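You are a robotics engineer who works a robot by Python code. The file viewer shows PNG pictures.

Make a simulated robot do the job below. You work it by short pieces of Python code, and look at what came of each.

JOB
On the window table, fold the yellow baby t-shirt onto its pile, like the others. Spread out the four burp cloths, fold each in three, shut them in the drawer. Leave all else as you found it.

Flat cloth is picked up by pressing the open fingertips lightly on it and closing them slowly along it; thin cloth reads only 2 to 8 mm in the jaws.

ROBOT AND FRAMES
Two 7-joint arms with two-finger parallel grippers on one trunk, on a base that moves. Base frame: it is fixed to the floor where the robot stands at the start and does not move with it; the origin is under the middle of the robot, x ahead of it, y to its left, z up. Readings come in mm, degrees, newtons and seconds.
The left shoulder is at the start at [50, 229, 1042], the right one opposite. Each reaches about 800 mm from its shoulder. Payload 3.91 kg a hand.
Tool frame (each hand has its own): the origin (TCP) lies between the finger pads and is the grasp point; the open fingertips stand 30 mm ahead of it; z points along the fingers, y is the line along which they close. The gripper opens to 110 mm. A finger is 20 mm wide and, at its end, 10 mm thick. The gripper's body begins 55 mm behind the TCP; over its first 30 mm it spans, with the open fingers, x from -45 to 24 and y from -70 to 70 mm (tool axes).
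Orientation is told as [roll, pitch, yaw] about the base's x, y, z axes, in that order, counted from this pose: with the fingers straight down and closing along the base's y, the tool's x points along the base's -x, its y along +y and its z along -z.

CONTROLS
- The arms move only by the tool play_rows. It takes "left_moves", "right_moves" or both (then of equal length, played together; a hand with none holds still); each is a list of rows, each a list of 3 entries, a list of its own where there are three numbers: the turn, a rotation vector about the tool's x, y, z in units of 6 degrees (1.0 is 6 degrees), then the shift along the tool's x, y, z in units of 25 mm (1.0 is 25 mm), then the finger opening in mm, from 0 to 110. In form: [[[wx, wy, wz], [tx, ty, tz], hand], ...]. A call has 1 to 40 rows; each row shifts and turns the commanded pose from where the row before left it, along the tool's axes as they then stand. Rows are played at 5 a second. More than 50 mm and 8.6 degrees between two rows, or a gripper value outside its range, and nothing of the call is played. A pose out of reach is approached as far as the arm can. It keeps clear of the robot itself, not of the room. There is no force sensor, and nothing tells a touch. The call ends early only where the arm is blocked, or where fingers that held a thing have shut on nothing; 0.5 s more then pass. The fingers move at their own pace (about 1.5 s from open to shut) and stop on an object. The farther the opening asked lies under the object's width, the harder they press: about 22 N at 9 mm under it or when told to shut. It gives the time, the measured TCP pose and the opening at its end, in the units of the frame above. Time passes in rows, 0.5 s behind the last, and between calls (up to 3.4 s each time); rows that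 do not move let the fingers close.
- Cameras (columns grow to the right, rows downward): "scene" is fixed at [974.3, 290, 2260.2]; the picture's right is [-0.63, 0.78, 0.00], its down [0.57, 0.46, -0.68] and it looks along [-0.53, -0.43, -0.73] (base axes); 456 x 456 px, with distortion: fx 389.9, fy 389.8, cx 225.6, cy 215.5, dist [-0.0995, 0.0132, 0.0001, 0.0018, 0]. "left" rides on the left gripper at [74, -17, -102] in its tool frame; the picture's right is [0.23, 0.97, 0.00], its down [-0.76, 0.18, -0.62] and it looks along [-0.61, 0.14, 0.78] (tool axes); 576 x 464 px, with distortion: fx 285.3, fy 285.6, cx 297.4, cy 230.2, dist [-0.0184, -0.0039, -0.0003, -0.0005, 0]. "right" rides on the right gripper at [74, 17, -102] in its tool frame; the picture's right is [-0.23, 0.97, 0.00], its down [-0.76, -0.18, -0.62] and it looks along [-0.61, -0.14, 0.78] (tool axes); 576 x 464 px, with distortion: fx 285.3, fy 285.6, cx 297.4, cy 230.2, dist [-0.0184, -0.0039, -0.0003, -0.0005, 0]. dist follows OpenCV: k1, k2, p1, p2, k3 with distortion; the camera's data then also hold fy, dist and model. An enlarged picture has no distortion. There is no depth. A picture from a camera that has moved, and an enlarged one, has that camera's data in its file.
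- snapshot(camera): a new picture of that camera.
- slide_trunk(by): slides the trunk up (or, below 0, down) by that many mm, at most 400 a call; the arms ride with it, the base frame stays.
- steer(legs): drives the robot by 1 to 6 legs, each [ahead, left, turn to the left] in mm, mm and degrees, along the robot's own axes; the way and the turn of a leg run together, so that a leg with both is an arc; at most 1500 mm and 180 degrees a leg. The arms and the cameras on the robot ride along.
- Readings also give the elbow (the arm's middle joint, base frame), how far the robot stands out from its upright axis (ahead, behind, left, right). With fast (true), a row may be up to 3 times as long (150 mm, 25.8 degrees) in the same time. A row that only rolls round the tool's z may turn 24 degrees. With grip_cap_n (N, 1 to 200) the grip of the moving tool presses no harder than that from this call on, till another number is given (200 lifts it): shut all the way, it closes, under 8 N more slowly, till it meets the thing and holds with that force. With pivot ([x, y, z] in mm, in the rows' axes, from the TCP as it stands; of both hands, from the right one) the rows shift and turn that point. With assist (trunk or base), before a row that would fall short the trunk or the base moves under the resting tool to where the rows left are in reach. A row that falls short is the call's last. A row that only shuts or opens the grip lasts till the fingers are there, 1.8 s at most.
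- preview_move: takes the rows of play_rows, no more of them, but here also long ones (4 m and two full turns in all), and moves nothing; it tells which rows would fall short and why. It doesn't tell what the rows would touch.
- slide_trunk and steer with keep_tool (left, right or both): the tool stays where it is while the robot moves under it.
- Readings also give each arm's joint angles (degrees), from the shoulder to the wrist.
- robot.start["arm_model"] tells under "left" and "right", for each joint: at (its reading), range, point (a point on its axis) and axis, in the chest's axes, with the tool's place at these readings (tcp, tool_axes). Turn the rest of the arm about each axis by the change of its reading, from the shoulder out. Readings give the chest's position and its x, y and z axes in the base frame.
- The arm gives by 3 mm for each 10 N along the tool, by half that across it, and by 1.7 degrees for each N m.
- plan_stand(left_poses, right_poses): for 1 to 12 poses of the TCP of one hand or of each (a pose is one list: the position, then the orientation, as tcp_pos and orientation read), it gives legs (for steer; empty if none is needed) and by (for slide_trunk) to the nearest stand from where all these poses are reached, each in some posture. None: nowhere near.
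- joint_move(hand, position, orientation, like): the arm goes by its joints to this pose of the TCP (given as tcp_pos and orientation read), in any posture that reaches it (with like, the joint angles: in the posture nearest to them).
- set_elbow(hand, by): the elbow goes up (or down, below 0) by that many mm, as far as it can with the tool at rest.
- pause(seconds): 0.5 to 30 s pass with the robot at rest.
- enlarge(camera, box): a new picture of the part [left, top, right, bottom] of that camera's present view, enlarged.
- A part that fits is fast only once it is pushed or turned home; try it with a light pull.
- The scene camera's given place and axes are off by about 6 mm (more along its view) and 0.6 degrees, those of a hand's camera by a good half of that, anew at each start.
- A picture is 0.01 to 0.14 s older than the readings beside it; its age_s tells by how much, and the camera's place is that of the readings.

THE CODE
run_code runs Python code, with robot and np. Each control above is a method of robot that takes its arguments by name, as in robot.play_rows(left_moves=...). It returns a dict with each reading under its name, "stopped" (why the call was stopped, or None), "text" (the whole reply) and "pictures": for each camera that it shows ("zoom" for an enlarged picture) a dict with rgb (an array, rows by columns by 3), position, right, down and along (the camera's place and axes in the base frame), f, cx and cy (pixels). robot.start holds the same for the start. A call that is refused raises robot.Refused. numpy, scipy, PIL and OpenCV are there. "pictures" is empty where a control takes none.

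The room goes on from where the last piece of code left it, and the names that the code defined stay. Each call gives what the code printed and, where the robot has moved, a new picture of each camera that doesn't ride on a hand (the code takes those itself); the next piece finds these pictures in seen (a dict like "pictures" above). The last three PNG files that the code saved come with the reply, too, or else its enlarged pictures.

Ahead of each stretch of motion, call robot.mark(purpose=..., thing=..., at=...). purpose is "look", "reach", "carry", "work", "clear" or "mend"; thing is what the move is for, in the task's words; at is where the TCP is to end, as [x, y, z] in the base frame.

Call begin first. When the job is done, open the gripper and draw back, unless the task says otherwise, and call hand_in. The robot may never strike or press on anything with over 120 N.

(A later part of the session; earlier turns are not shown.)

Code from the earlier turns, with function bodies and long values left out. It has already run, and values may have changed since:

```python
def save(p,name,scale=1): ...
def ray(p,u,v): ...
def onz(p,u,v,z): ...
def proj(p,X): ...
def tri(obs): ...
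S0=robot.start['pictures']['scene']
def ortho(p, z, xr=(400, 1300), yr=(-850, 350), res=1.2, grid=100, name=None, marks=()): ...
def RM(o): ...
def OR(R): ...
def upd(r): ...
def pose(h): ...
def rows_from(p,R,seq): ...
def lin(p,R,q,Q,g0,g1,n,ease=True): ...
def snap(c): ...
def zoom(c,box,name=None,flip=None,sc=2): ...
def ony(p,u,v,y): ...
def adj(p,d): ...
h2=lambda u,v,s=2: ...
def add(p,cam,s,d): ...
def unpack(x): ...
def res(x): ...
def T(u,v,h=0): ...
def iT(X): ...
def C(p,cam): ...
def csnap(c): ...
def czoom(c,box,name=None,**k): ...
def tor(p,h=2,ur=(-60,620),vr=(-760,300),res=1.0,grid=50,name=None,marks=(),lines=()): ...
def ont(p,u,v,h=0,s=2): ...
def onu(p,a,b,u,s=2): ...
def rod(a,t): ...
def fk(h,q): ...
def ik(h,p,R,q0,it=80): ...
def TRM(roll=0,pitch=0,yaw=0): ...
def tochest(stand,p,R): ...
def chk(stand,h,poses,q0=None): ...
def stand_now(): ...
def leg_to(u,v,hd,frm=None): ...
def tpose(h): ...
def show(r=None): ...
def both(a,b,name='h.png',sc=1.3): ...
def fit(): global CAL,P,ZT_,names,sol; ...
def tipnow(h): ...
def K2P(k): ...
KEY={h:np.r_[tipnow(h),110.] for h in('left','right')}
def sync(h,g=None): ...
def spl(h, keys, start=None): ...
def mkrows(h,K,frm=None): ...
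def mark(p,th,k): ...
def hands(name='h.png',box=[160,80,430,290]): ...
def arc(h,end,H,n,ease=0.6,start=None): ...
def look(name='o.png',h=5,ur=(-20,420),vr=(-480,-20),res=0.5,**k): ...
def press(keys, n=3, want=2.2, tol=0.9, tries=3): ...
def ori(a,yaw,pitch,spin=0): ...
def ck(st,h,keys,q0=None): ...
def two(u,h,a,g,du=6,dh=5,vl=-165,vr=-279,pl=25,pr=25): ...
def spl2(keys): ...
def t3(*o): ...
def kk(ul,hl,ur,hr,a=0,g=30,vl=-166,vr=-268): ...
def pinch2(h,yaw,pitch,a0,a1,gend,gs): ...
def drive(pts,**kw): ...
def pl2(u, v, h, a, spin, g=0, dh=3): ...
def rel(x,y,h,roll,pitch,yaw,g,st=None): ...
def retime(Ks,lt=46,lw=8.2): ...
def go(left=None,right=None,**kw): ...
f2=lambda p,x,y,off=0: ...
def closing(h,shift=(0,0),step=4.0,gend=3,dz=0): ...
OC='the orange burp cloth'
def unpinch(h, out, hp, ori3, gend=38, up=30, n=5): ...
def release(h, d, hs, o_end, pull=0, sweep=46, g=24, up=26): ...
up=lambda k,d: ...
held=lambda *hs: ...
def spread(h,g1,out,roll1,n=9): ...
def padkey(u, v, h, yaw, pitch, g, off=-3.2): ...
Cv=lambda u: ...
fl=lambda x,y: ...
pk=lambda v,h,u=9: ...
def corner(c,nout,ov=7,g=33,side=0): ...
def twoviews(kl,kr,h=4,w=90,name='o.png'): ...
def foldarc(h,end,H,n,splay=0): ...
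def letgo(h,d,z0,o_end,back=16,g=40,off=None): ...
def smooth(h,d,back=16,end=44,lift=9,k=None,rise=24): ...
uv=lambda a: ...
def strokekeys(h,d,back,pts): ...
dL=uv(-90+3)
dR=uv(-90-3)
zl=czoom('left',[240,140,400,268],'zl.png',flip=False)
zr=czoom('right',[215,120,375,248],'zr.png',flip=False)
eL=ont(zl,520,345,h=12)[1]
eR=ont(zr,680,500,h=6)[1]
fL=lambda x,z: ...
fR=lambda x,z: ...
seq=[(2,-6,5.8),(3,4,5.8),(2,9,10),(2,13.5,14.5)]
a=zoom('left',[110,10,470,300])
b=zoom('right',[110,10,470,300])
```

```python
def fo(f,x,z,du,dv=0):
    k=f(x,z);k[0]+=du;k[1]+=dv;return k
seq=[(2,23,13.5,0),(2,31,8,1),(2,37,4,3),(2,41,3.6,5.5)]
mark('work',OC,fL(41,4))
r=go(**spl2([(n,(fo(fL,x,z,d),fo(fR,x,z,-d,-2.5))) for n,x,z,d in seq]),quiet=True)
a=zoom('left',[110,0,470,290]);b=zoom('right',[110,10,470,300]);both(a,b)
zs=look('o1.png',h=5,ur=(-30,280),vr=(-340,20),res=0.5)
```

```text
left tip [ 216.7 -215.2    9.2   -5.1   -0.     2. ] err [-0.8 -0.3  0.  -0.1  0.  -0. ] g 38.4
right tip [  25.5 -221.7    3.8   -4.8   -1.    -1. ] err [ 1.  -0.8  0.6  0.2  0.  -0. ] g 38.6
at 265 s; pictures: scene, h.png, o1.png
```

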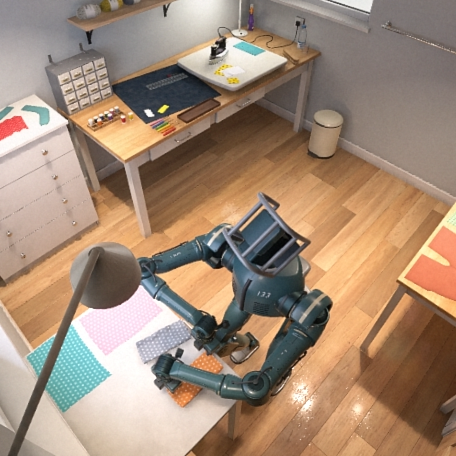

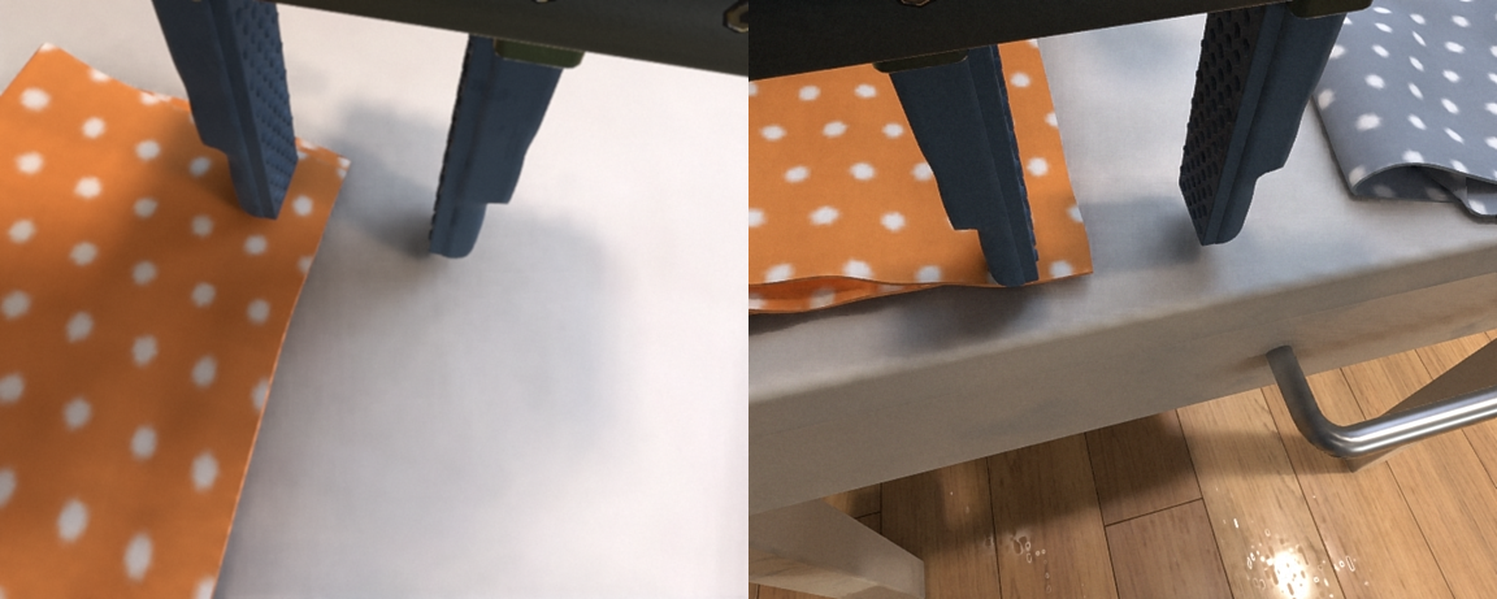

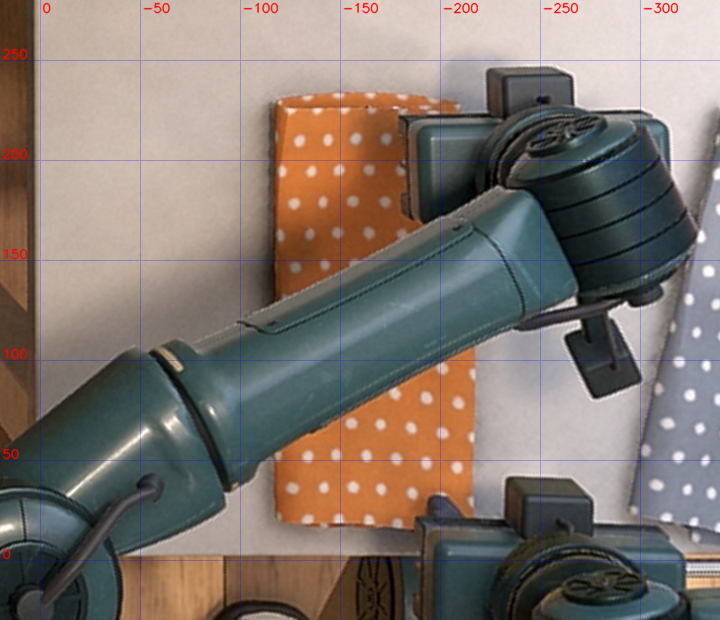

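```python
zs=look('o1.png',h=1.5,ur=(-20,580),vr=(-730,-370),res=0.55)
st=np.array([-305,-495,0,1043])
oL=lambda a,sp=11,spin=0:ori(a,90,sp,spin);oR=lambda a,sp=11,spin=0:ori(a,-90,sp,spin)
print(oL(0),oL(34),oR(34),oR(-34))
ck(st,'left',[[47,-488,3,*oL(0),36],[-20,-488,40,*oL(8),0],[76,-488,15,*oL(34),0],[190,-488,3,*oL(0),36],[55,-488,15,*oL(-34),0],[5,-488,8,*oL(0),36],
  [365,-430,3,0,-22,0,33],[150,-470,3,0,-14,0,33],[150,-440,50,0,-14,0,0],[150,-555,14,32,-14,0,0],[150,-660,3,0,-14,0,36],[150,-540,14,-32,-14,0,0]])
ck(st,'right',[[42,-668,3,*oR(0),36],[-20,-668,40,*oR(8),0],[76,-668,15,*oR(34),0],[185,-668,3,*oR(0),36],[55,-668,15,*oR(-34),0],[5,-668,8,*oR(0),36],
  [360,-650,3,0,-20,0,33],[335,-470,3,0,-24,0,33],[335,-440,50,0,-24,0,0],[335,-555,14,32,-24,0,0],[335,-660,3,0,-24,0,36],[335,-540,14,-32,-24,0,0]])
```

```text
[np.float64(-6.3611093629270335e-15), np.float64(11.000000000000004), np.float64(90.0)] [np.float64(34.49424527168039), np.float64(9.10172680855916), np.float64(96.20347266288893)] [np.float64(-34.49424527168039), np.float64(9.10172680855916), np.float64(-96.20347266288893)] [np.float64(34.494245271680384), np.float64(9.101726808559135), np.float64(-83.79652733711106)]
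   left [  47. -488.    3.   -0.   11.   90.] err 0 [  92   26 -101  117  -93   69    1] wrist [352.  49. -43.] elb [338. 345.   8.]
   left [ -20. -488.   40.    8.   11.   92.] err 0 [ 95  26 -96 124 -82  72   7] wrist [315.  49.  -8.] elb [336. 348.  21.]
   left [  76. -488.   15.   34.    9.   96.] err 0 [ 85  18 -95  81 -59  89 -26] wrist [502.  49. -68.] elb [350. 306. -30.]
   left [ 190. -488.    3.   -0.   11.   90.] err 0 [ 91  19 -99  83 -83  72 -26] wrist [495.  49. -43.] elb [350. 309.   1.]
   left [  55. -488.   15.  -34.    9.   84.] err 0 [  97   19 -111  135 -135   79   32] wrist [239.  49. -68.] elb [348. 312.  29.]
   left [   5. -488.    8.   -0.   11.   90.] err 0 [  95   25 -103  125  -94   68   10] wrist [310.  49. -38.] elb [338. 342.  22.]
   left [ 365. -430.    3.    0.  -22.    0.] err 0 [  91    8 -106   53  -96   63 -131] wrist [587.  65. -55.] elb [360. 253.   2.]
   left [ 150. -470.    3.    0.  -14.    0.] err 0 [  99   18 -108  104 -100   72  -92] wrist [402.  25. -45.] elb [348. 308.  40.]
   left [ 150. -440.   50.    0.  -14.    0.] err 0 [ 104   25 -105  108  -95   75  -96] wrist [401.  55.   2.] elb [333. 341.  65.]
   left [ 150. -555.   14.   32.  -14.    0.] err 0 [  96  -21 -112   61  -91  101  -97] wrist [ 410. -176.  -67.] elb [332. 101.  21.]
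   left [ 150. -660.    3.    0.  -14.    0.] err 0 [  93  -16 -103   67  -96   77  -95] wrist [ 402. -165.  -45.] elb [342. 124.  11.]
   left [ 150. -540.   14.  -32.  -14.    0.] err 0 [  87   28  -99  106 -103   47 -102] wrist [410.  72. -67.] elb [332. 358. -17.]
   right [  42. -668.    3.    0.   11.  -90.] err 0 [  93   59 -103  129  -91   71  -21] wrist [ 347. -215.  -43.] elb [ 225. -486.    5.]
   right [ -20. -668.   40.   -8.   11.  -92.] err 0 [  97   63 -100  136  -79   77  -18] wrist [ 315. -215.   -8.] elb [ 209. -495.   17.]
   right [  76. -668.   15.  -34.    9.  -96.] err 0 [  90   42 -102   91  -58   93  -41] wrist [ 502. -215.  -68.] elb [ 293. -422.   -5.]
   right [ 185. -668.    3.    0.   11.  -90.] err 0 [  93   44 -102   95  -81   72  -41] wrist [ 490. -215.  -43.] elb [ 286. -430.    7.]
   right [  55. -668.   15.   34.    9.  -84.] err 30 [  96   63 -114  142 -133   62   -3] wrist [ 277. -216.  -67.] elb [ 205. -498.    8.]
   right [   5. -668.    8.    0.   11.  -90.] err 0 [ 105   61 -116  137  -91   65  -16] wrist [ 310. -215.  -38.] elb [ 214. -490.   36.]
   right [ 360. -650.    3.    0.  -20.    0.] err 0 [  94   20 -110   60  -91   61 -137] wrist [ 590. -155.  -52.] elb [ 347. -319.   16.]
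   right [ 335. -470.    3.    0.  -24.    0.] err 0 [  93   -3 -111   53  -96   62 -119] wrist [550.  25. -58.] elb [ 359. -196.   11.]
   right [ 335. -440.   50.    0.  -24.    0.] err 0 [  97   -8 -108   47  -93   67 -122] wrist [550.  55. -11.] elb [ 353. -169.   30.]
   right [ 335. -555.   14.   32.  -24.    0.] err 0 [  84   29  -95   70  -79   44 -152] wrist [ 564. -177.  -77.] elb [ 330. -360.  -30.]
   right [ 335. -660.    3.    0.  -24.    0.] err 0 [  97   27 -112   75  -99   57 -126] wrist [ 550. -165.  -58.] elb [ 333. -355.   25.]
   right [ 335. -540.   14.  -32.  -24.    0.] err 0 [  90  -18 -120   30 -102   85 -122] wrist [564.  71. -77.] elb [ 340. -118.  -10.]
at 265 s; pictures: o1.png
```

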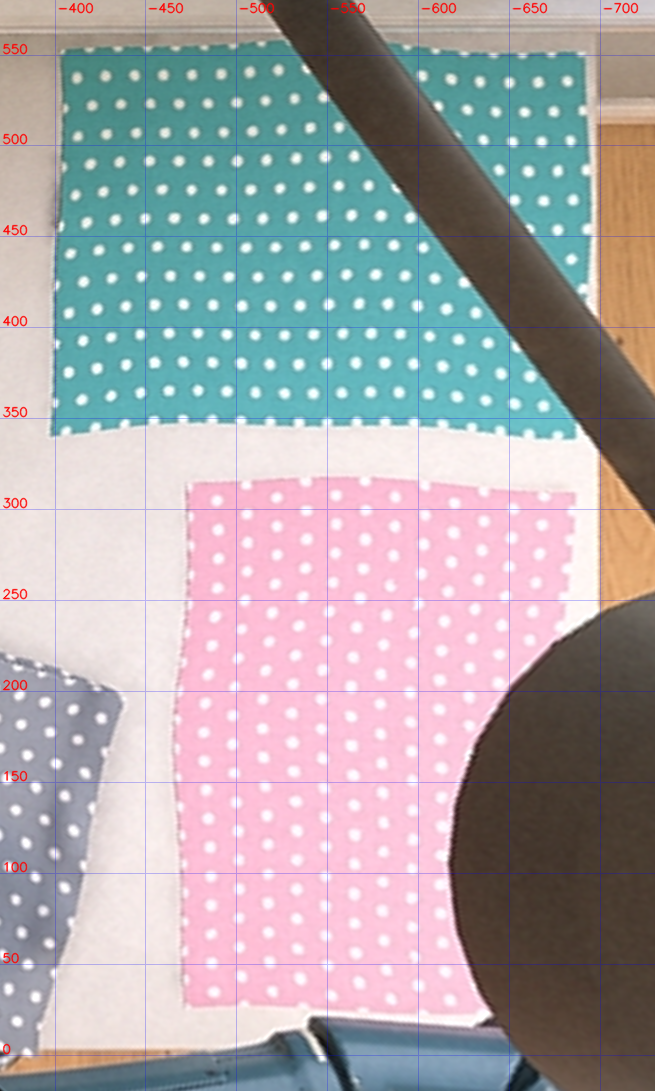

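```python
sc=C(S0,'scene')
for p in[(2,281),(98,224),(143,228),(233,437)]: print(p,iT(onz(sc,*p,0)).round())
st=np.array([-330,-560,0,1043])
ck(st,'left',[[47,-488,3,*oL(0),36],[-20,-488,40,*oL(8),0],[76,-488,15,*oL(34),0],[190,-488,3,*oL(0),36],[55,-488,15,*oL(-30),0],[5,-488,8,*oL(0),36]])
ck(st,'right',[[42,-668,3,*oR(0),36],[-20,-668,40,*oR(8),0],[76,-668,15,*oR(34),0],[185,-668,3,*oR(0),36],[55,-668,15,*oR(-30),0],[5,-668,8,*oR(0),36]])
dv=-560+178.9;du=-330+289.7
hl=[47-du,-488-dv,45,*oL(0),36];hr=[42-du,-668-dv,45,*oR(0),36]
L=spl('left',[(2,[217,-216,30,-4,0,4,40]),(11,hl)]);R=spl('right',[(2,[26,-224,26,-4,-1,-3,40]),(11,hr)])
print(hl,hr)
go(left=L,right=R,prev=True)
```

```text
(2, 281) [  491. -1829.  -781.]
(98, 224) [ -291. -1791.  -781.]
(143, 228) [ -514. -1511.  -781.]
(233, 437) [  43.  -25. -781.]
   left [  47. -488.    3.   -0.   11.   90.] err 0 [  92   38 -101  118  -91   70  -10] wrist [377. 114. -43.] elb [308. 402.   7.]
   left [ -20. -488.   40.    8.   11.   92.] err 0 [ 95  39 -97 126 -80  74  -5] wrist [340. 114.  -8.] elb [301. 411.  21.]
   left [  76. -488.   15.   34.    9.   96.] err 0 [ 87  25 -97  79 -58  92 -34] wrist [527. 114. -68.] elb [338. 343. -20.]
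   left [ 190. -488.    3.   -0.   11.   90.] err 0 [  91   26 -100   82  -81   72  -36] wrist [520. 114. -43.] elb [337. 348.   3.]
   left [  55. -488.   15.  -30.   10.   84.] err 0 [  96   37 -110  137 -132   71   17] wrist [277. 114. -60.] elb [307. 402.  20.]
   left [   5. -488.    8.   -0.   11.   90.] err 0 [  97   38 -105  127  -92   67   -2] wrist [335. 114. -38.] elb [304. 406.  26.]
   right [  42. -668.    3.    0.   11.  -90.] err 0 [  92   45 -101  121  -91   70  -14] wrist [ 372. -150.  -43.] elb [ 284. -434.    5.]
   right [ -20. -668.   40.   -8.   11.  -92.] err 0 [ 95  47 -98 129 -80  75 -10] wrist [ 340. -150.   -8.] elb [ 275. -442.   19.]
   right [  76. -668.   15.  -34.    9.  -96.] err 0 [ 87  30 -98  82 -58  93 -37] wrist [ 527. -150.  -68.] elb [ 327. -369.  -16.]
   right [ 185. -668.    3.    0.   11.  -90.] err 0 [  91   32 -100   86  -81   72  -38] wrist [ 515. -150.  -43.] elb [ 323. -377.    3.]
   right [  55. -668.   15.   30.   10.  -84.] err 0 [  94   47 -109  140 -133   70   10] wrist [ 277. -150.  -60.] elb [ 276. -442.   10.]
   right [   5. -668.    8.    0.   11.  -90.] err 0 [  97   46 -106  129  -92   68   -8] wrist [ 335. -150.  -38.] elb [ 278. -439.   22.]
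[87.30000000000001, -106.89999999999998, 45, np.float64(-6.3611093629270335e-15), np.float64(11.000000000000004), np.float64(90.0), 36] [82.30000000000001, -286.9, 45, np.float64(6.3611093629270335e-15), np.float64(11.000000000000004), np.float64(-90.0), 36]
left 15 rows, max step 16.7 7.9
right 15 rows, max step 12.3 8.0
PREVIEW: every row is in reach
at 265 s; pictures: scene
```

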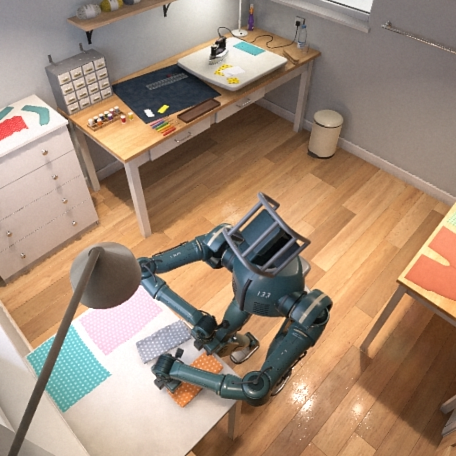

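```python
def spheres(h,k):
    p,R=K2P(np.array(k,float));s=-17 if h=='left' else 17
    S=[((80,s,-110),31),((45,s,-135),20),((-10,-45,-88),36),((-10,0,-88),36),((-10,45,-88),36),((0,0,-145),42),((0,0,-190),55)]
    return np.array([p+R@np.array(c,float) for c,_ in S]),np.array([r for _,r in S])
def gap(L,R):
    n=max(len(L),len(R));g=[]
    for i in range(n):
        a,ra=spheres('left',L[min(i,len(L)-1)]);b,rb=spheres('right',R[min(i,len(R)-1)])
        g.append((np.linalg.norm(a[:,None]-b[None],axis=2)-ra[:,None]-rb[None]).min())
    return np.round(g).astype(int)
print(gap(L,R))
L=spl('left',[(2,[217,-212,30,-4,0,6,40]),(5,[175,-105,48,0,5,44,38]),(6,hl)]);R=spl('right',[(2,[26,-226,26,-4,-1,-5,40]),(5,[40,-290,46,0,5,-44,38]),(6,hr)])
print(gap(L,R))
if gap(L,R).min()>10:
    mark('clear',OC,hl)
    r=go(left=L,right=R)
    if r:
        PC='pink burp cloth';TC='teal burp cloth'
        mark('reach',PC,[47,-488,45,*oL(0),36])
        drive([(-330,-560,0)])
        zs=look('o1.png',h=3,ur=(-30,400),vr=(-730,0),res=0.7)
        a=snap('left');b=snap('right');both(a,b)
```

```text
[ 42  41  36  25   9 -13 -28 -16  -5 -15  -5   9  15]
[42 40 37 20 23 44 57 58 44 24 13 13 15]
left 14 rows, max step 28.9 8.2
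right 14 rows, max step 17.9 8.2
left tip [  87.  -107.3   44.2    0.1   11.1   90.1] err [-0.3 -0.4 -0.8  0.1  0.1  0.1] g 35.3
right tip [  83.6 -287.5   45.2    0.    10.9  -90. ] err [ 1.3 -0.6  0.2  0.  -0.1 -0. ] g 35.8
left [  46.6 -477.9   73.9] [ 0.2 11.  90.2] g 35.3 j [  99   38 -100  118  -84   72  -11] el [ -26. -152.  299.]
right [  43.6 -670.    74.5] [  0.   10.9 -89.6] g 35.8 j [ 98  45 -99 122 -84  74 -15] el [ -48. -990.  292.]
stand [-331.2 -554.9    0.3 1042.6] t 272.1
at 272 s; pictures: scene, o1.png, h.png
```

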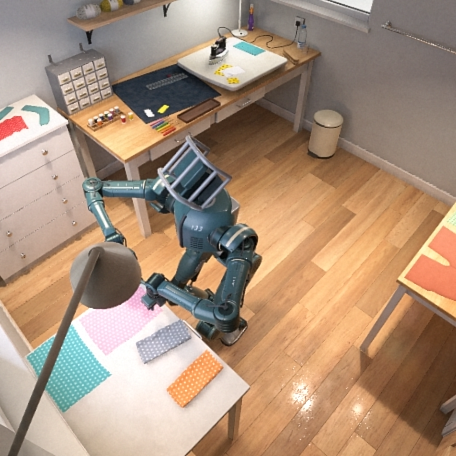

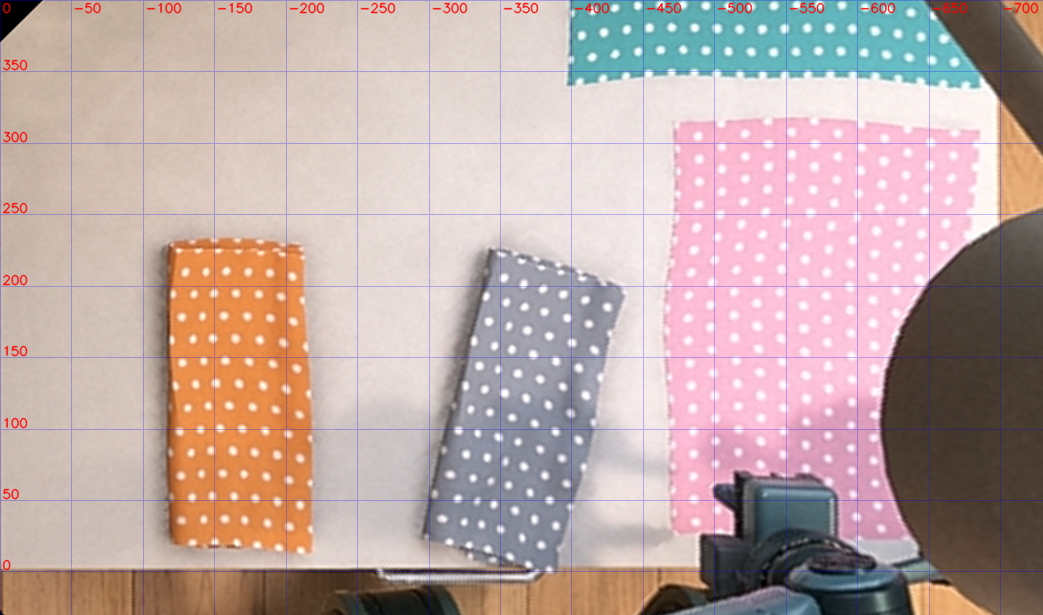

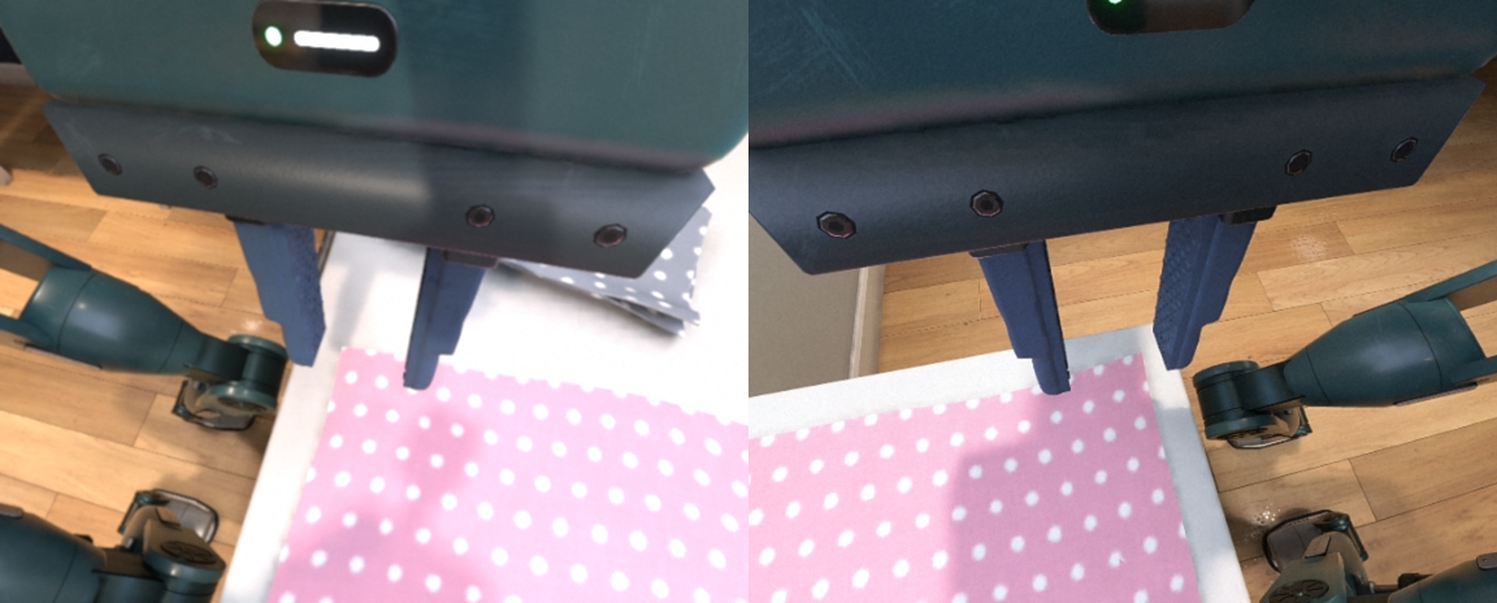

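```python
kl=[56,-486,3,*oL(0),36];kr=[43,-668,-2,*oR(0),36]
twoviews(kl,kr,h=1.5,w=60)
```

```text
at 272 s; pictures: o.png
```

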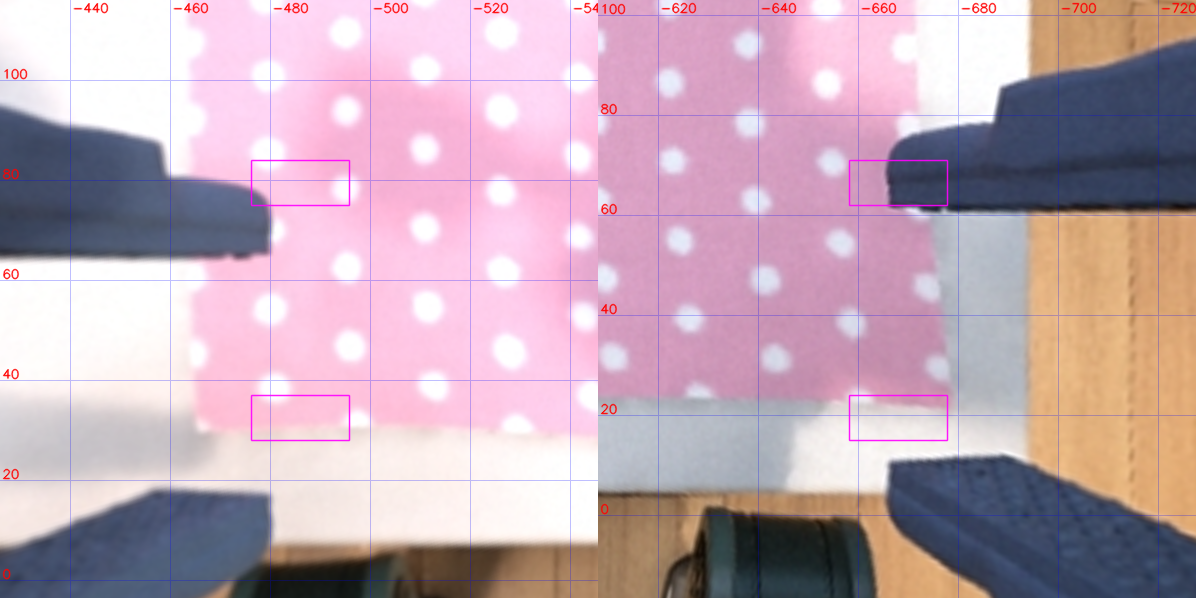

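```python
kl=[54,-483,2.1,*oL(0),36];kr=[47,-663,-1.8,*oR(0),36]
print(gap([kl],[kr]))
mark('reach',PC,kl)
r=go(left=spl('left',[(4,up(kl,13))]),right=spl('right',[(4,up(kr,13))]),quiet=True)
r=press(dict(left=kl,right=kr),n=3,want=2.2)
r=go(left=closing('left',shift=(15,0)),right=closing('right',shift=(15,0)),quiet=True)
print(held('left','right'))
if held('left','right'):
    sl=[-26,-483,17,*oL(0),0];sr=[-29.5,-663,13,*oR(0),0]
    el=[76,-483,15,*oL(34),0];er=[72.5,-663,11,*oR(34),0]
    L=np.vstack([spl('left',[(2,[60,-483,11,*oL(0),0]),(6,sl)]),arc('left',el,57,11,start=sl)])
    R=np.vstack([spl('right',[(2,[53,-663,7,*oR(0),0]),(6,sr)]),arc('right',er,53,11,start=sr)])
    mark('work',PC,el)
    r=go(left=L,right=R)
a=zoom('left',[110,10,470,300]);b=zoom('right',[110,10,470,300]);both(a,b)
zs=look('o1.png',h=3,ur=(-40,300),vr=(-730,-400),res=0.5)
```

```text
[15]
left tip [  54.2 -482.1   14.7    0.2   11.1   90.2] err [ 0.2  0.9 -0.4  0.2  0.1  0.2] g 35.3
right tip [  46.8 -662.    11.4   -0.1   10.9  -90.1] err [-0.2  1.   0.2 -0.1 -0.1 -0.1] g 35.8
left tip [  54.8 -482.4    4.7    0.    11.1   90.2] err [0.8 0.6 2.6 0.  0.1 0.2] g 35.3
right tip [  46.5 -661.9    0.4    0.    10.9  -90.1] err [-0.5  1.1  2.2  0.  -0.1 -0.1] g 35.8
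left tip [  69.6 -482.8    4.8   -0.1   11.    89.8] err [ 0.6  0.2  2.7 -0.1  0.  -0.2] g 2.4
right tip [  61.9 -661.9    0.5    0.2   10.9  -89.9] err [-0.1  1.1  2.3  0.2 -0.1  0.1] g 2.4
True
left 19 rows, max step 20.8 4.0
right 19 rows, max step 20.8 4.0
left tip [  76.1 -482.7   14.9   34.6    9.1   96.1] err [ 0.1  0.3 -0.1  0.1 -0.  -0.1] g 2.4
right tip [  72.3 -662.    11.1  -34.5    9.   -96.1] err [-0.2  1.   0.1 -0.  -0.1  0.1] g 2.4
at 282 s; pictures: scene, h.png, o1.png
```

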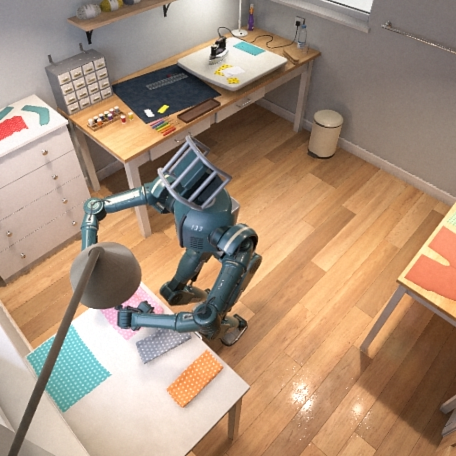

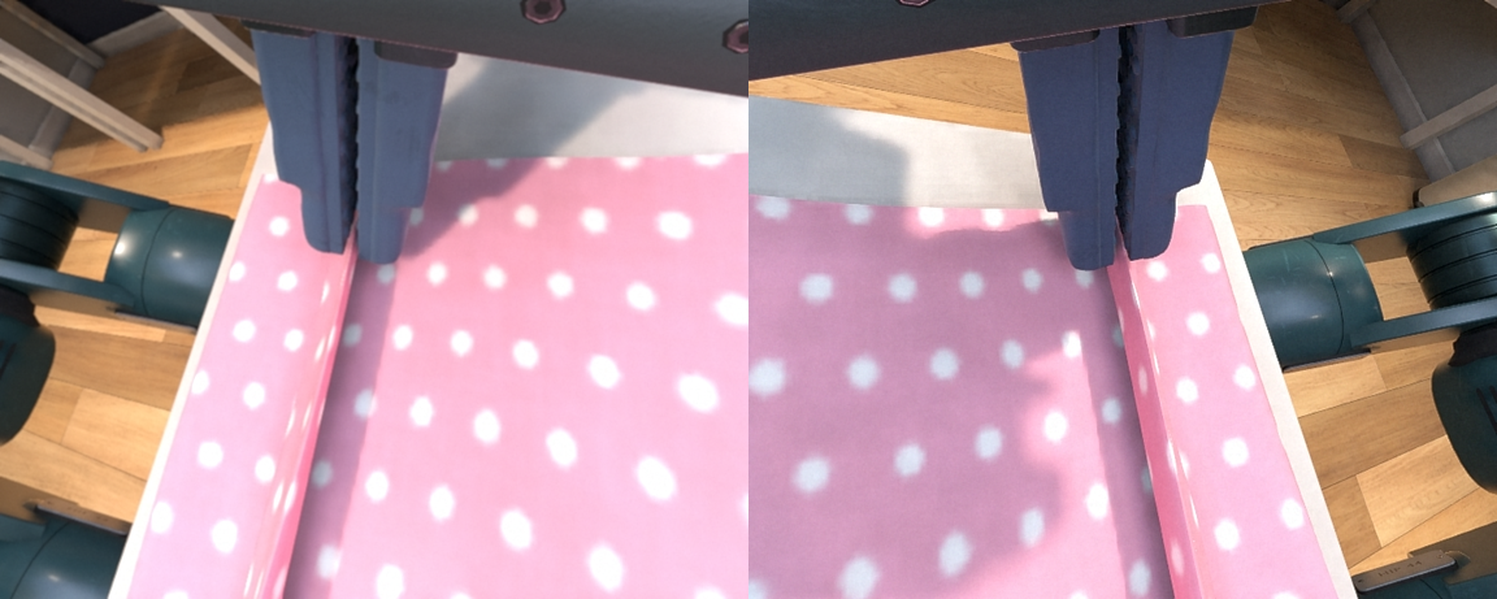

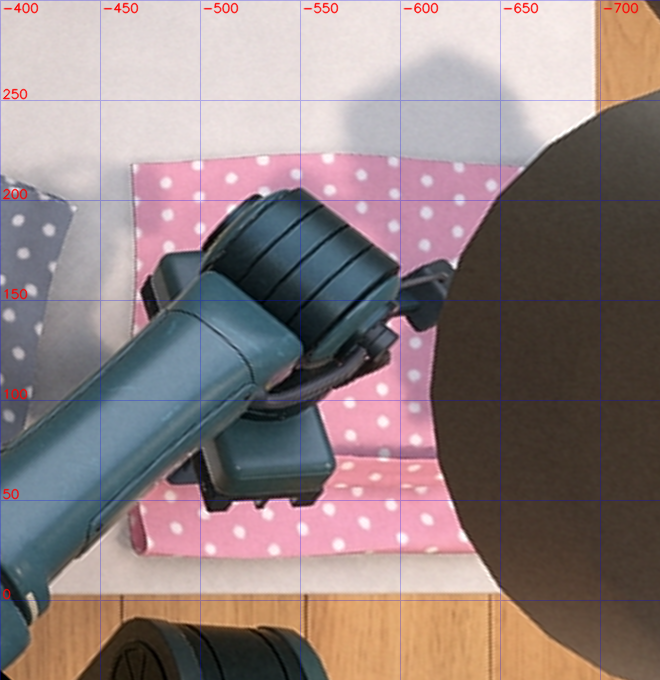

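```python
d=np.array([1.,0])
mark('clear',PC,KEY['left'])
r=go(left=letgo('left',d,4.2,oL(-4),back=16,off=3.5+1.8),right=letgo('right',d,4.2,oR(-4),back=16,off=-0.8+1.8),quiet=True)
zl=czoom('left',[200,90,400,250],'zl.png',flip=False)
zr=czoom('right',[195,90,395,250],'zr.png',flip=False)
zs=look('o1.png',h=3,ur=(-40,300),vr=(-730,-400),res=0.5)
```

```text
left tip [  80.5 -482.3    9.2   -4.1   11.1   89.3] err [ 0.5  0.7 -0.3 -0.   0.1  0. ] g 40.8
right tip [  76.5 -662.1    5.8    3.9   10.9  -89.3] err [ 0.   0.9  0.6 -0.2 -0.1 -0.1] g 40.6
at 283 s; pictures: scene, zl.png, zr.png, o1.png
```

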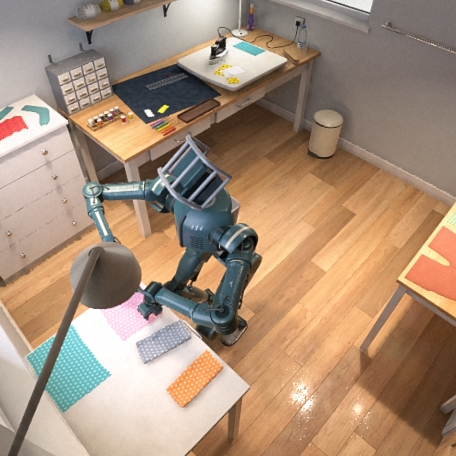

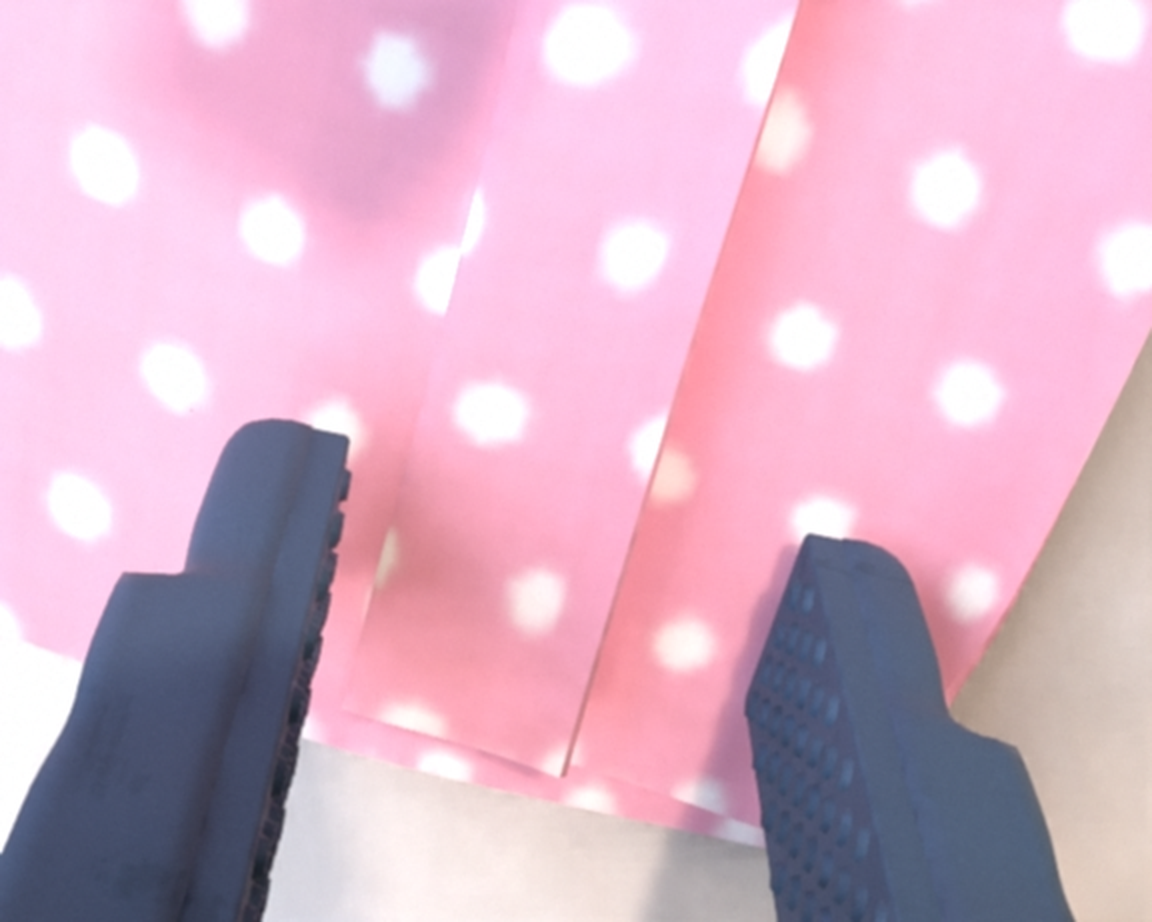

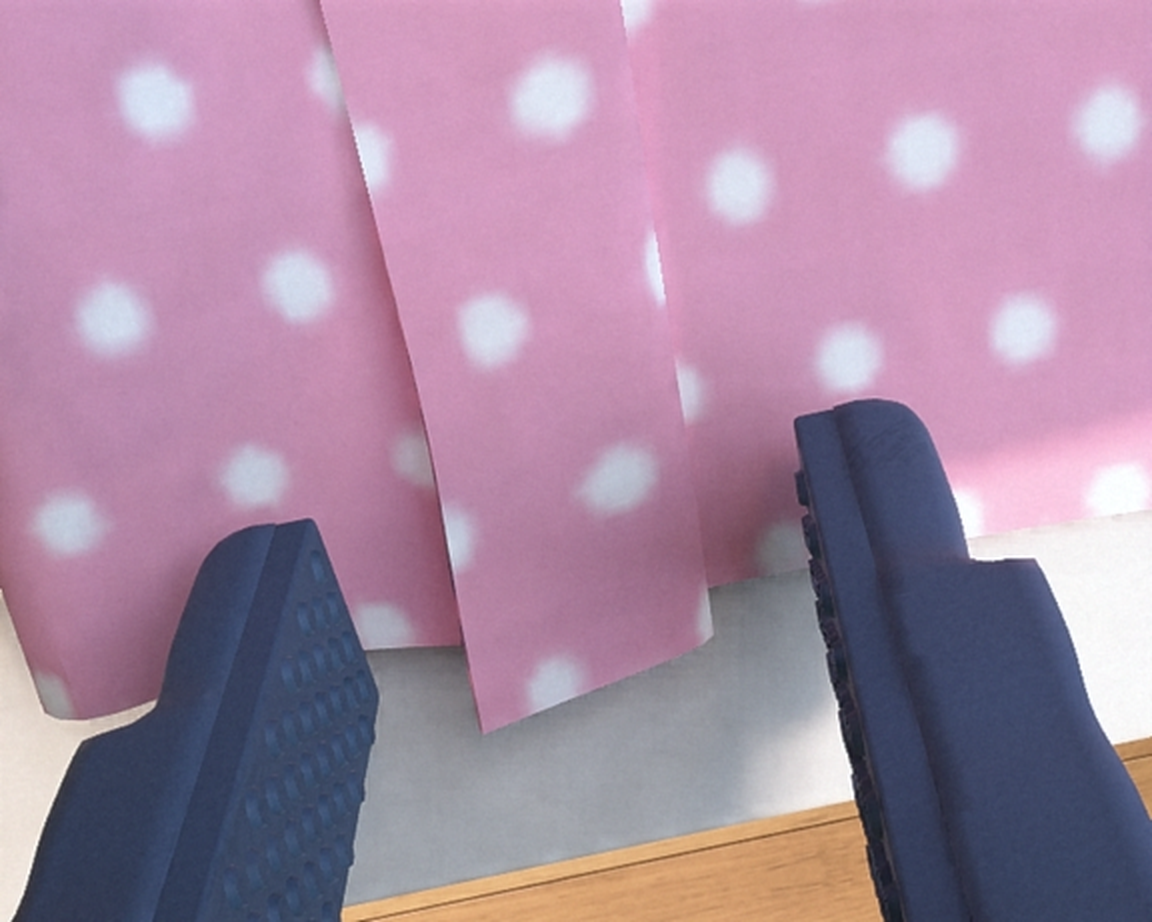

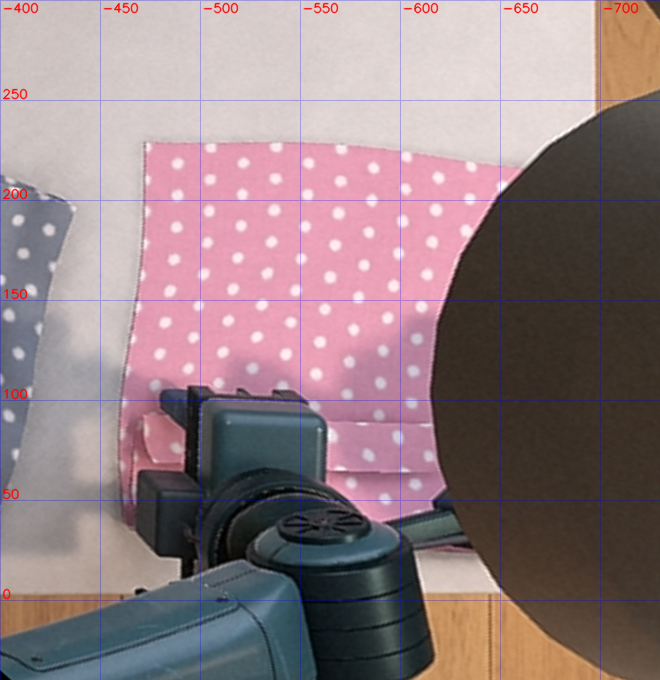

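```python
print([ont(zl,*p,h=8).round(1) for p in[(565,775),(620,580),(700,330),(345,708),(420,420)]])
print([ont(zr,*p,h=5).round(1) for p in[(483,733),(450,570),(400,320),(713,637),(680,390)]])
eL=ont(zl,600,650,h=8)[0];eR=ont(zr,455,600,h=5)[0]+1.2;print(eL,eR)
fL=lambda x,z,dv=0:[eL+x+20.2,-483+dv,z+3.5+1.8,*oL(-4),40]
fR=lambda x,z,dv=0:[eR+x+20.2,-663-dv,z-0.8+1.8,*oR(-4),40]
seq=[(1,-6,3.6),(3,4,3.4),(2,9,7.5),(2,13.5,12)]
mark('work',PC,fL(13,12))
r=go(**spl2([(n,(fL(x,z),fR(x,z))) for n,x,z in seq]),quiet=True)
a=zoom('left',[110,10,470,300]);b=zoom('right',[110,10,470,300]);both(a,b)
```

```text
[array([  75.6, -462.1,    8. ]), array([  75.1, -483.3,    8. ]), array([  73.7, -507.4,    8. ]), array([  98.5, -464.2,    8. ]), array([  96.5, -493.9,    8. ])]
[array([  61.5, -678.4,    5. ]), array([  62.6, -661.6,    5. ]), array([  64.2, -638.8,    5. ]), array([  85.1, -673.7,    5. ]), array([  86.6, -650.1,    5. ])]
75.33110866431224 63.48707579065679
left tip [ 109.1 -482.4   17.    -4.    11.1   89.3] err [ 0.1  0.6 -0.3  0.1  0.1  0. ] g 40.8
right tip [  97.3 -662.3   13.3    3.9   10.8  -89.3] err [ 0.1  0.7  0.3 -0.2 -0.2 -0.1] g 40.6
at 285 s; pictures: scene, h.png
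```

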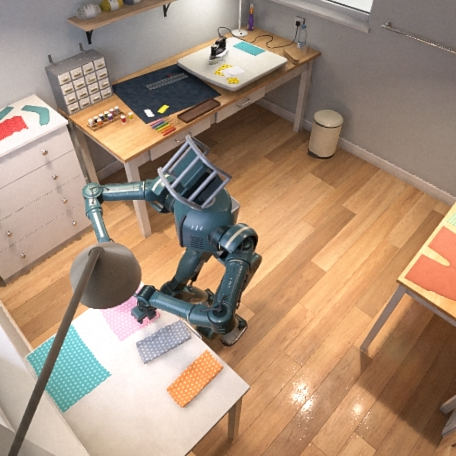

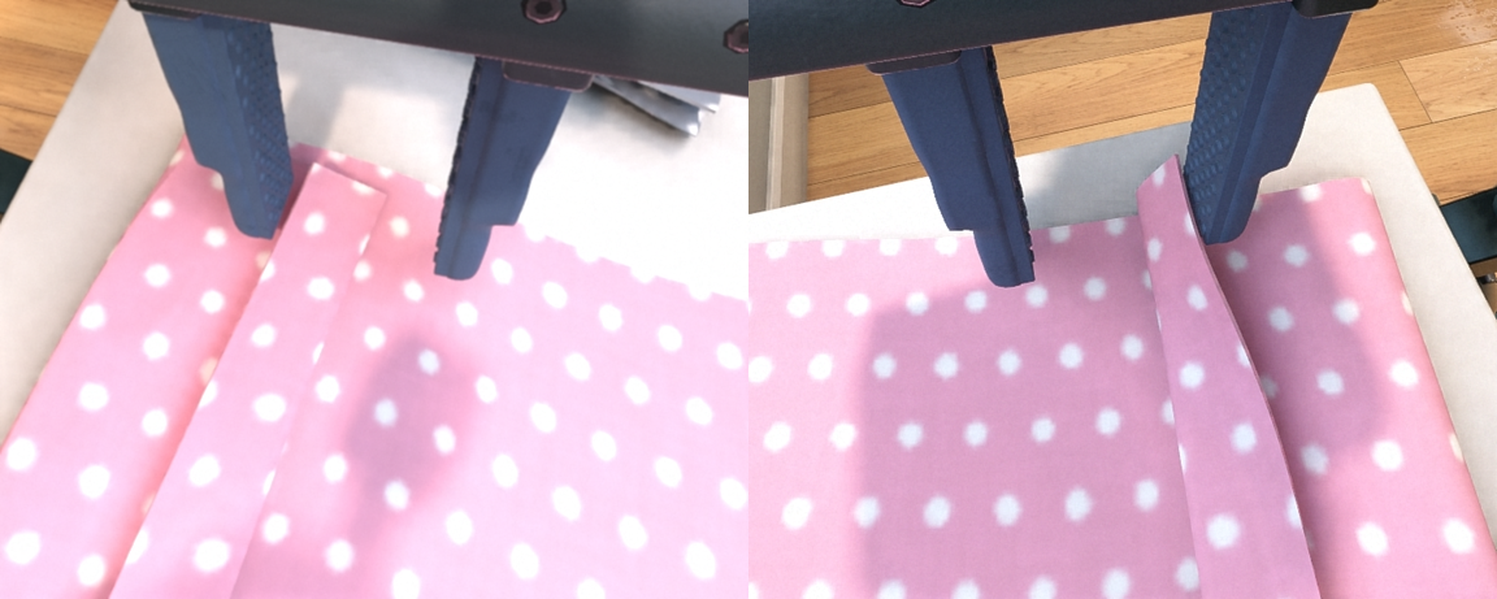

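```python
zl=czoom('left',[260,130,410,250],'zl.png',flip=False)
zs=czoom('scene',[100,275,170,345],'zs.png')
im=tor(zs,5,ur=(0,260),vr=(-700,-430),res=0.4,grid=20,name='o1.png')
```

```text
at 285 s; pictures: zl.png, zs.png, o1.png
```

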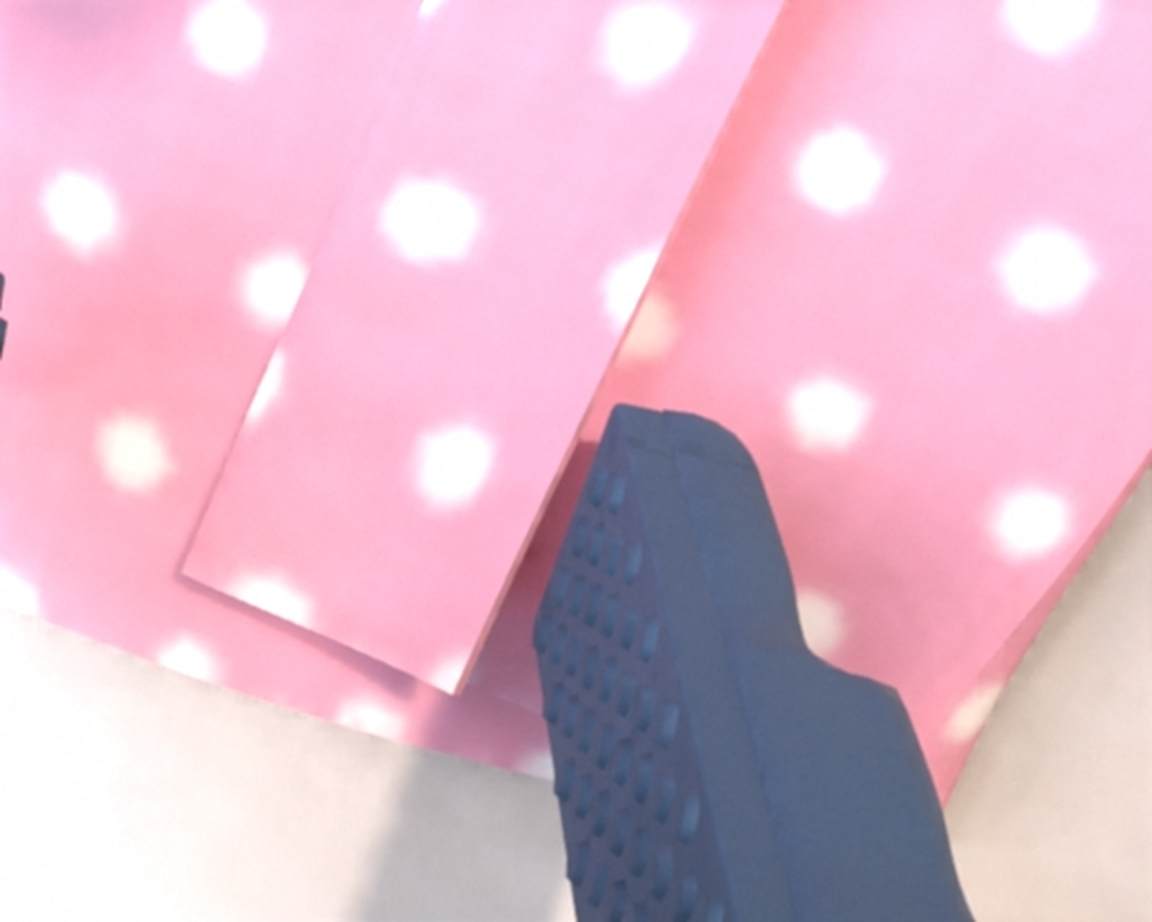

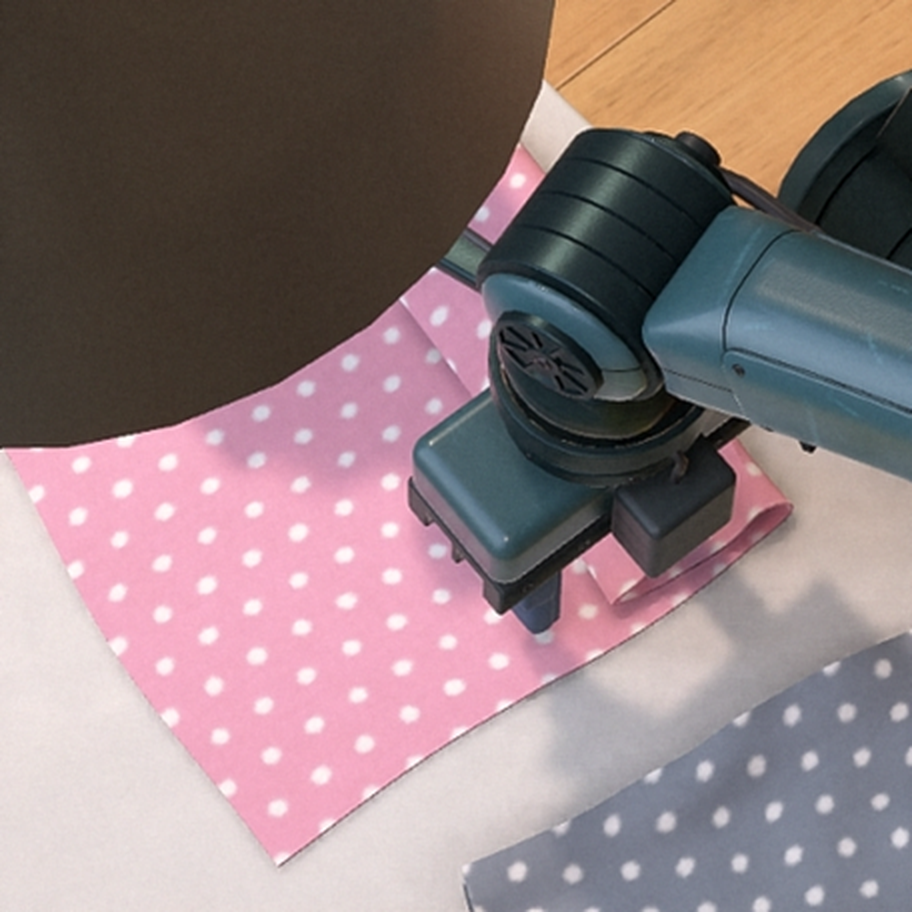

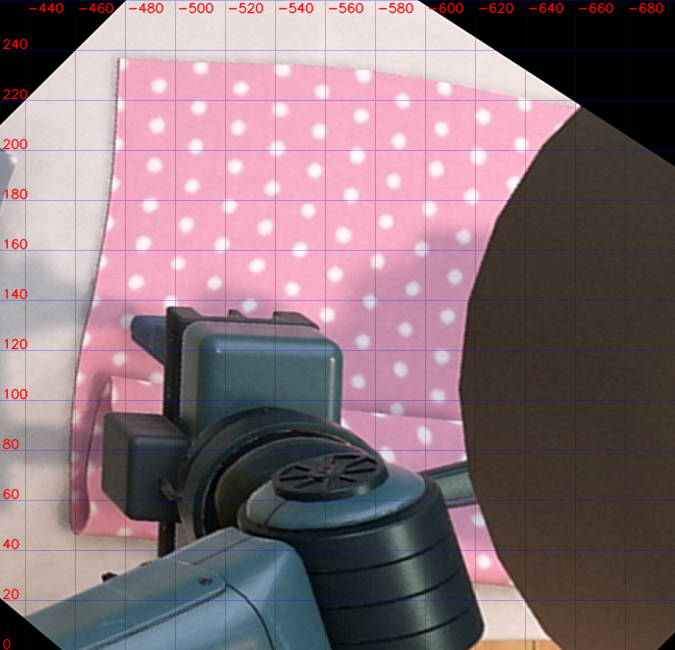

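```python
X,e=t3((zl,(181,572)),(zs,(614,603)));print('crease corner',X,e)
X2,e=t3((zl,(272,598)),(zs,(628,585)));print('dot',X2,e)
X3,e=t3((zl,(187,657)),(zs,(545,637)));print('base dot?',X3,e)
for h in(4,8,12,16,20,24): print(h,'C',ont(zl,181,572,h=h).round(1),'E',ont(zl,458,693,h=h).round(1),'E2',ont(zl,580,430,h=h).round(1),'pad low',ont(zl,535,640,h=h).round(1),'pad hi',ont(zl,615,405,h=h).round(1))
print([ont(zl,*p,h=4.5).round(1) for p in[(20,617),(400,742),(545,780)]])
print([ont(zs,*p,h=1.3).round(1) for p in[(560,677),(680,603),(282,865)]],[ont(zs,614,603,h=h).round(1) for h in(5,10,15)])
```

```text
crease corner [ 112.7 -470.5   12.5] [2.4, 2.4]
dot [ 106.  -471.1   14.7] [2.2, 2.2]
base dot? [ 124.  -470.7   21.4] [10.8, 10.8]
4 C [ 114.9 -467.7    4. ] E [  91.  -462.6    4. ] E2 [  87.6 -486.     4. ] pad low [  86.3 -468.5    4. ] pad hi [  85.6 -488.5    4. ]
8 C [ 115.  -469.3    8. ] E [  91.7 -464.3    8. ] E2 [  88.4 -487.1    8. ] pad low [  87.  -470.1    8. ] pad hi [  86.4 -489.6    8. ]
12 C [ 115.  -470.9   12. ] E [  92.3 -466.    12. ] E2 [  89.1 -488.3   12. ] pad low [  87.8 -471.6   12. ] pad hi [  87.2 -490.6   12. ]
16 C [ 115.1 -472.5   16. ] E [  93.  -467.8   16. ] E2 [  89.8 -489.4   16. ] pad low [  88.6 -473.2   16. ] pad hi [  88.  -491.7   16. ]
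20 C [ 115.1 -474.1   20. ] E [  93.6 -469.5   20. ] E2 [  90.6 -490.6   20. ] pad low [  89.3 -474.8   20. ] pad hi [  88.8 -492.8   20. ]
24 C [ 115.2 -475.7   24. ] E [  94.3 -471.2   24. ] E2 [  91.3 -491.7   24. ] pad low [  90.1 -476.4   24. ] pad hi [  89.5 -493.9   24. ]
[array([ 126.6, -461.2,    4.5]), array([  94.6, -457.5,    4.5]), array([  82.2, -456.8,    4.5])]
[array([ 136. , -467.7,    1.3]), array([  93. , -460.7,    1.3]), array([ 235.2, -478.8,    1.3])] [array([ 108.8, -474. ,    5. ]), array([ 109.8, -471.4,   10. ]), array([ 110.9, -468.9,   15. ])]
at 285 s; pictures: none, as the robot has not moved
```

```python
mark('work',PC,fL(31,18))
r=go(left=spl('left',[(2,fL(20.5,11.5)),(2,fL(26,15)),(2,fL(31,18.5))]),quiet=True)
a=zoom('left',[110,10,470,300]);b=zoom('right',[110,10,470,300]);both(a,b)
```

```text
left tip [ 127.  -482.3   23.6   -4.    11.1   89.3] err [ 0.4  0.7 -0.2  0.1  0.1  0. ] g 40.8
at 287 s; pictures: scene, h.png
```

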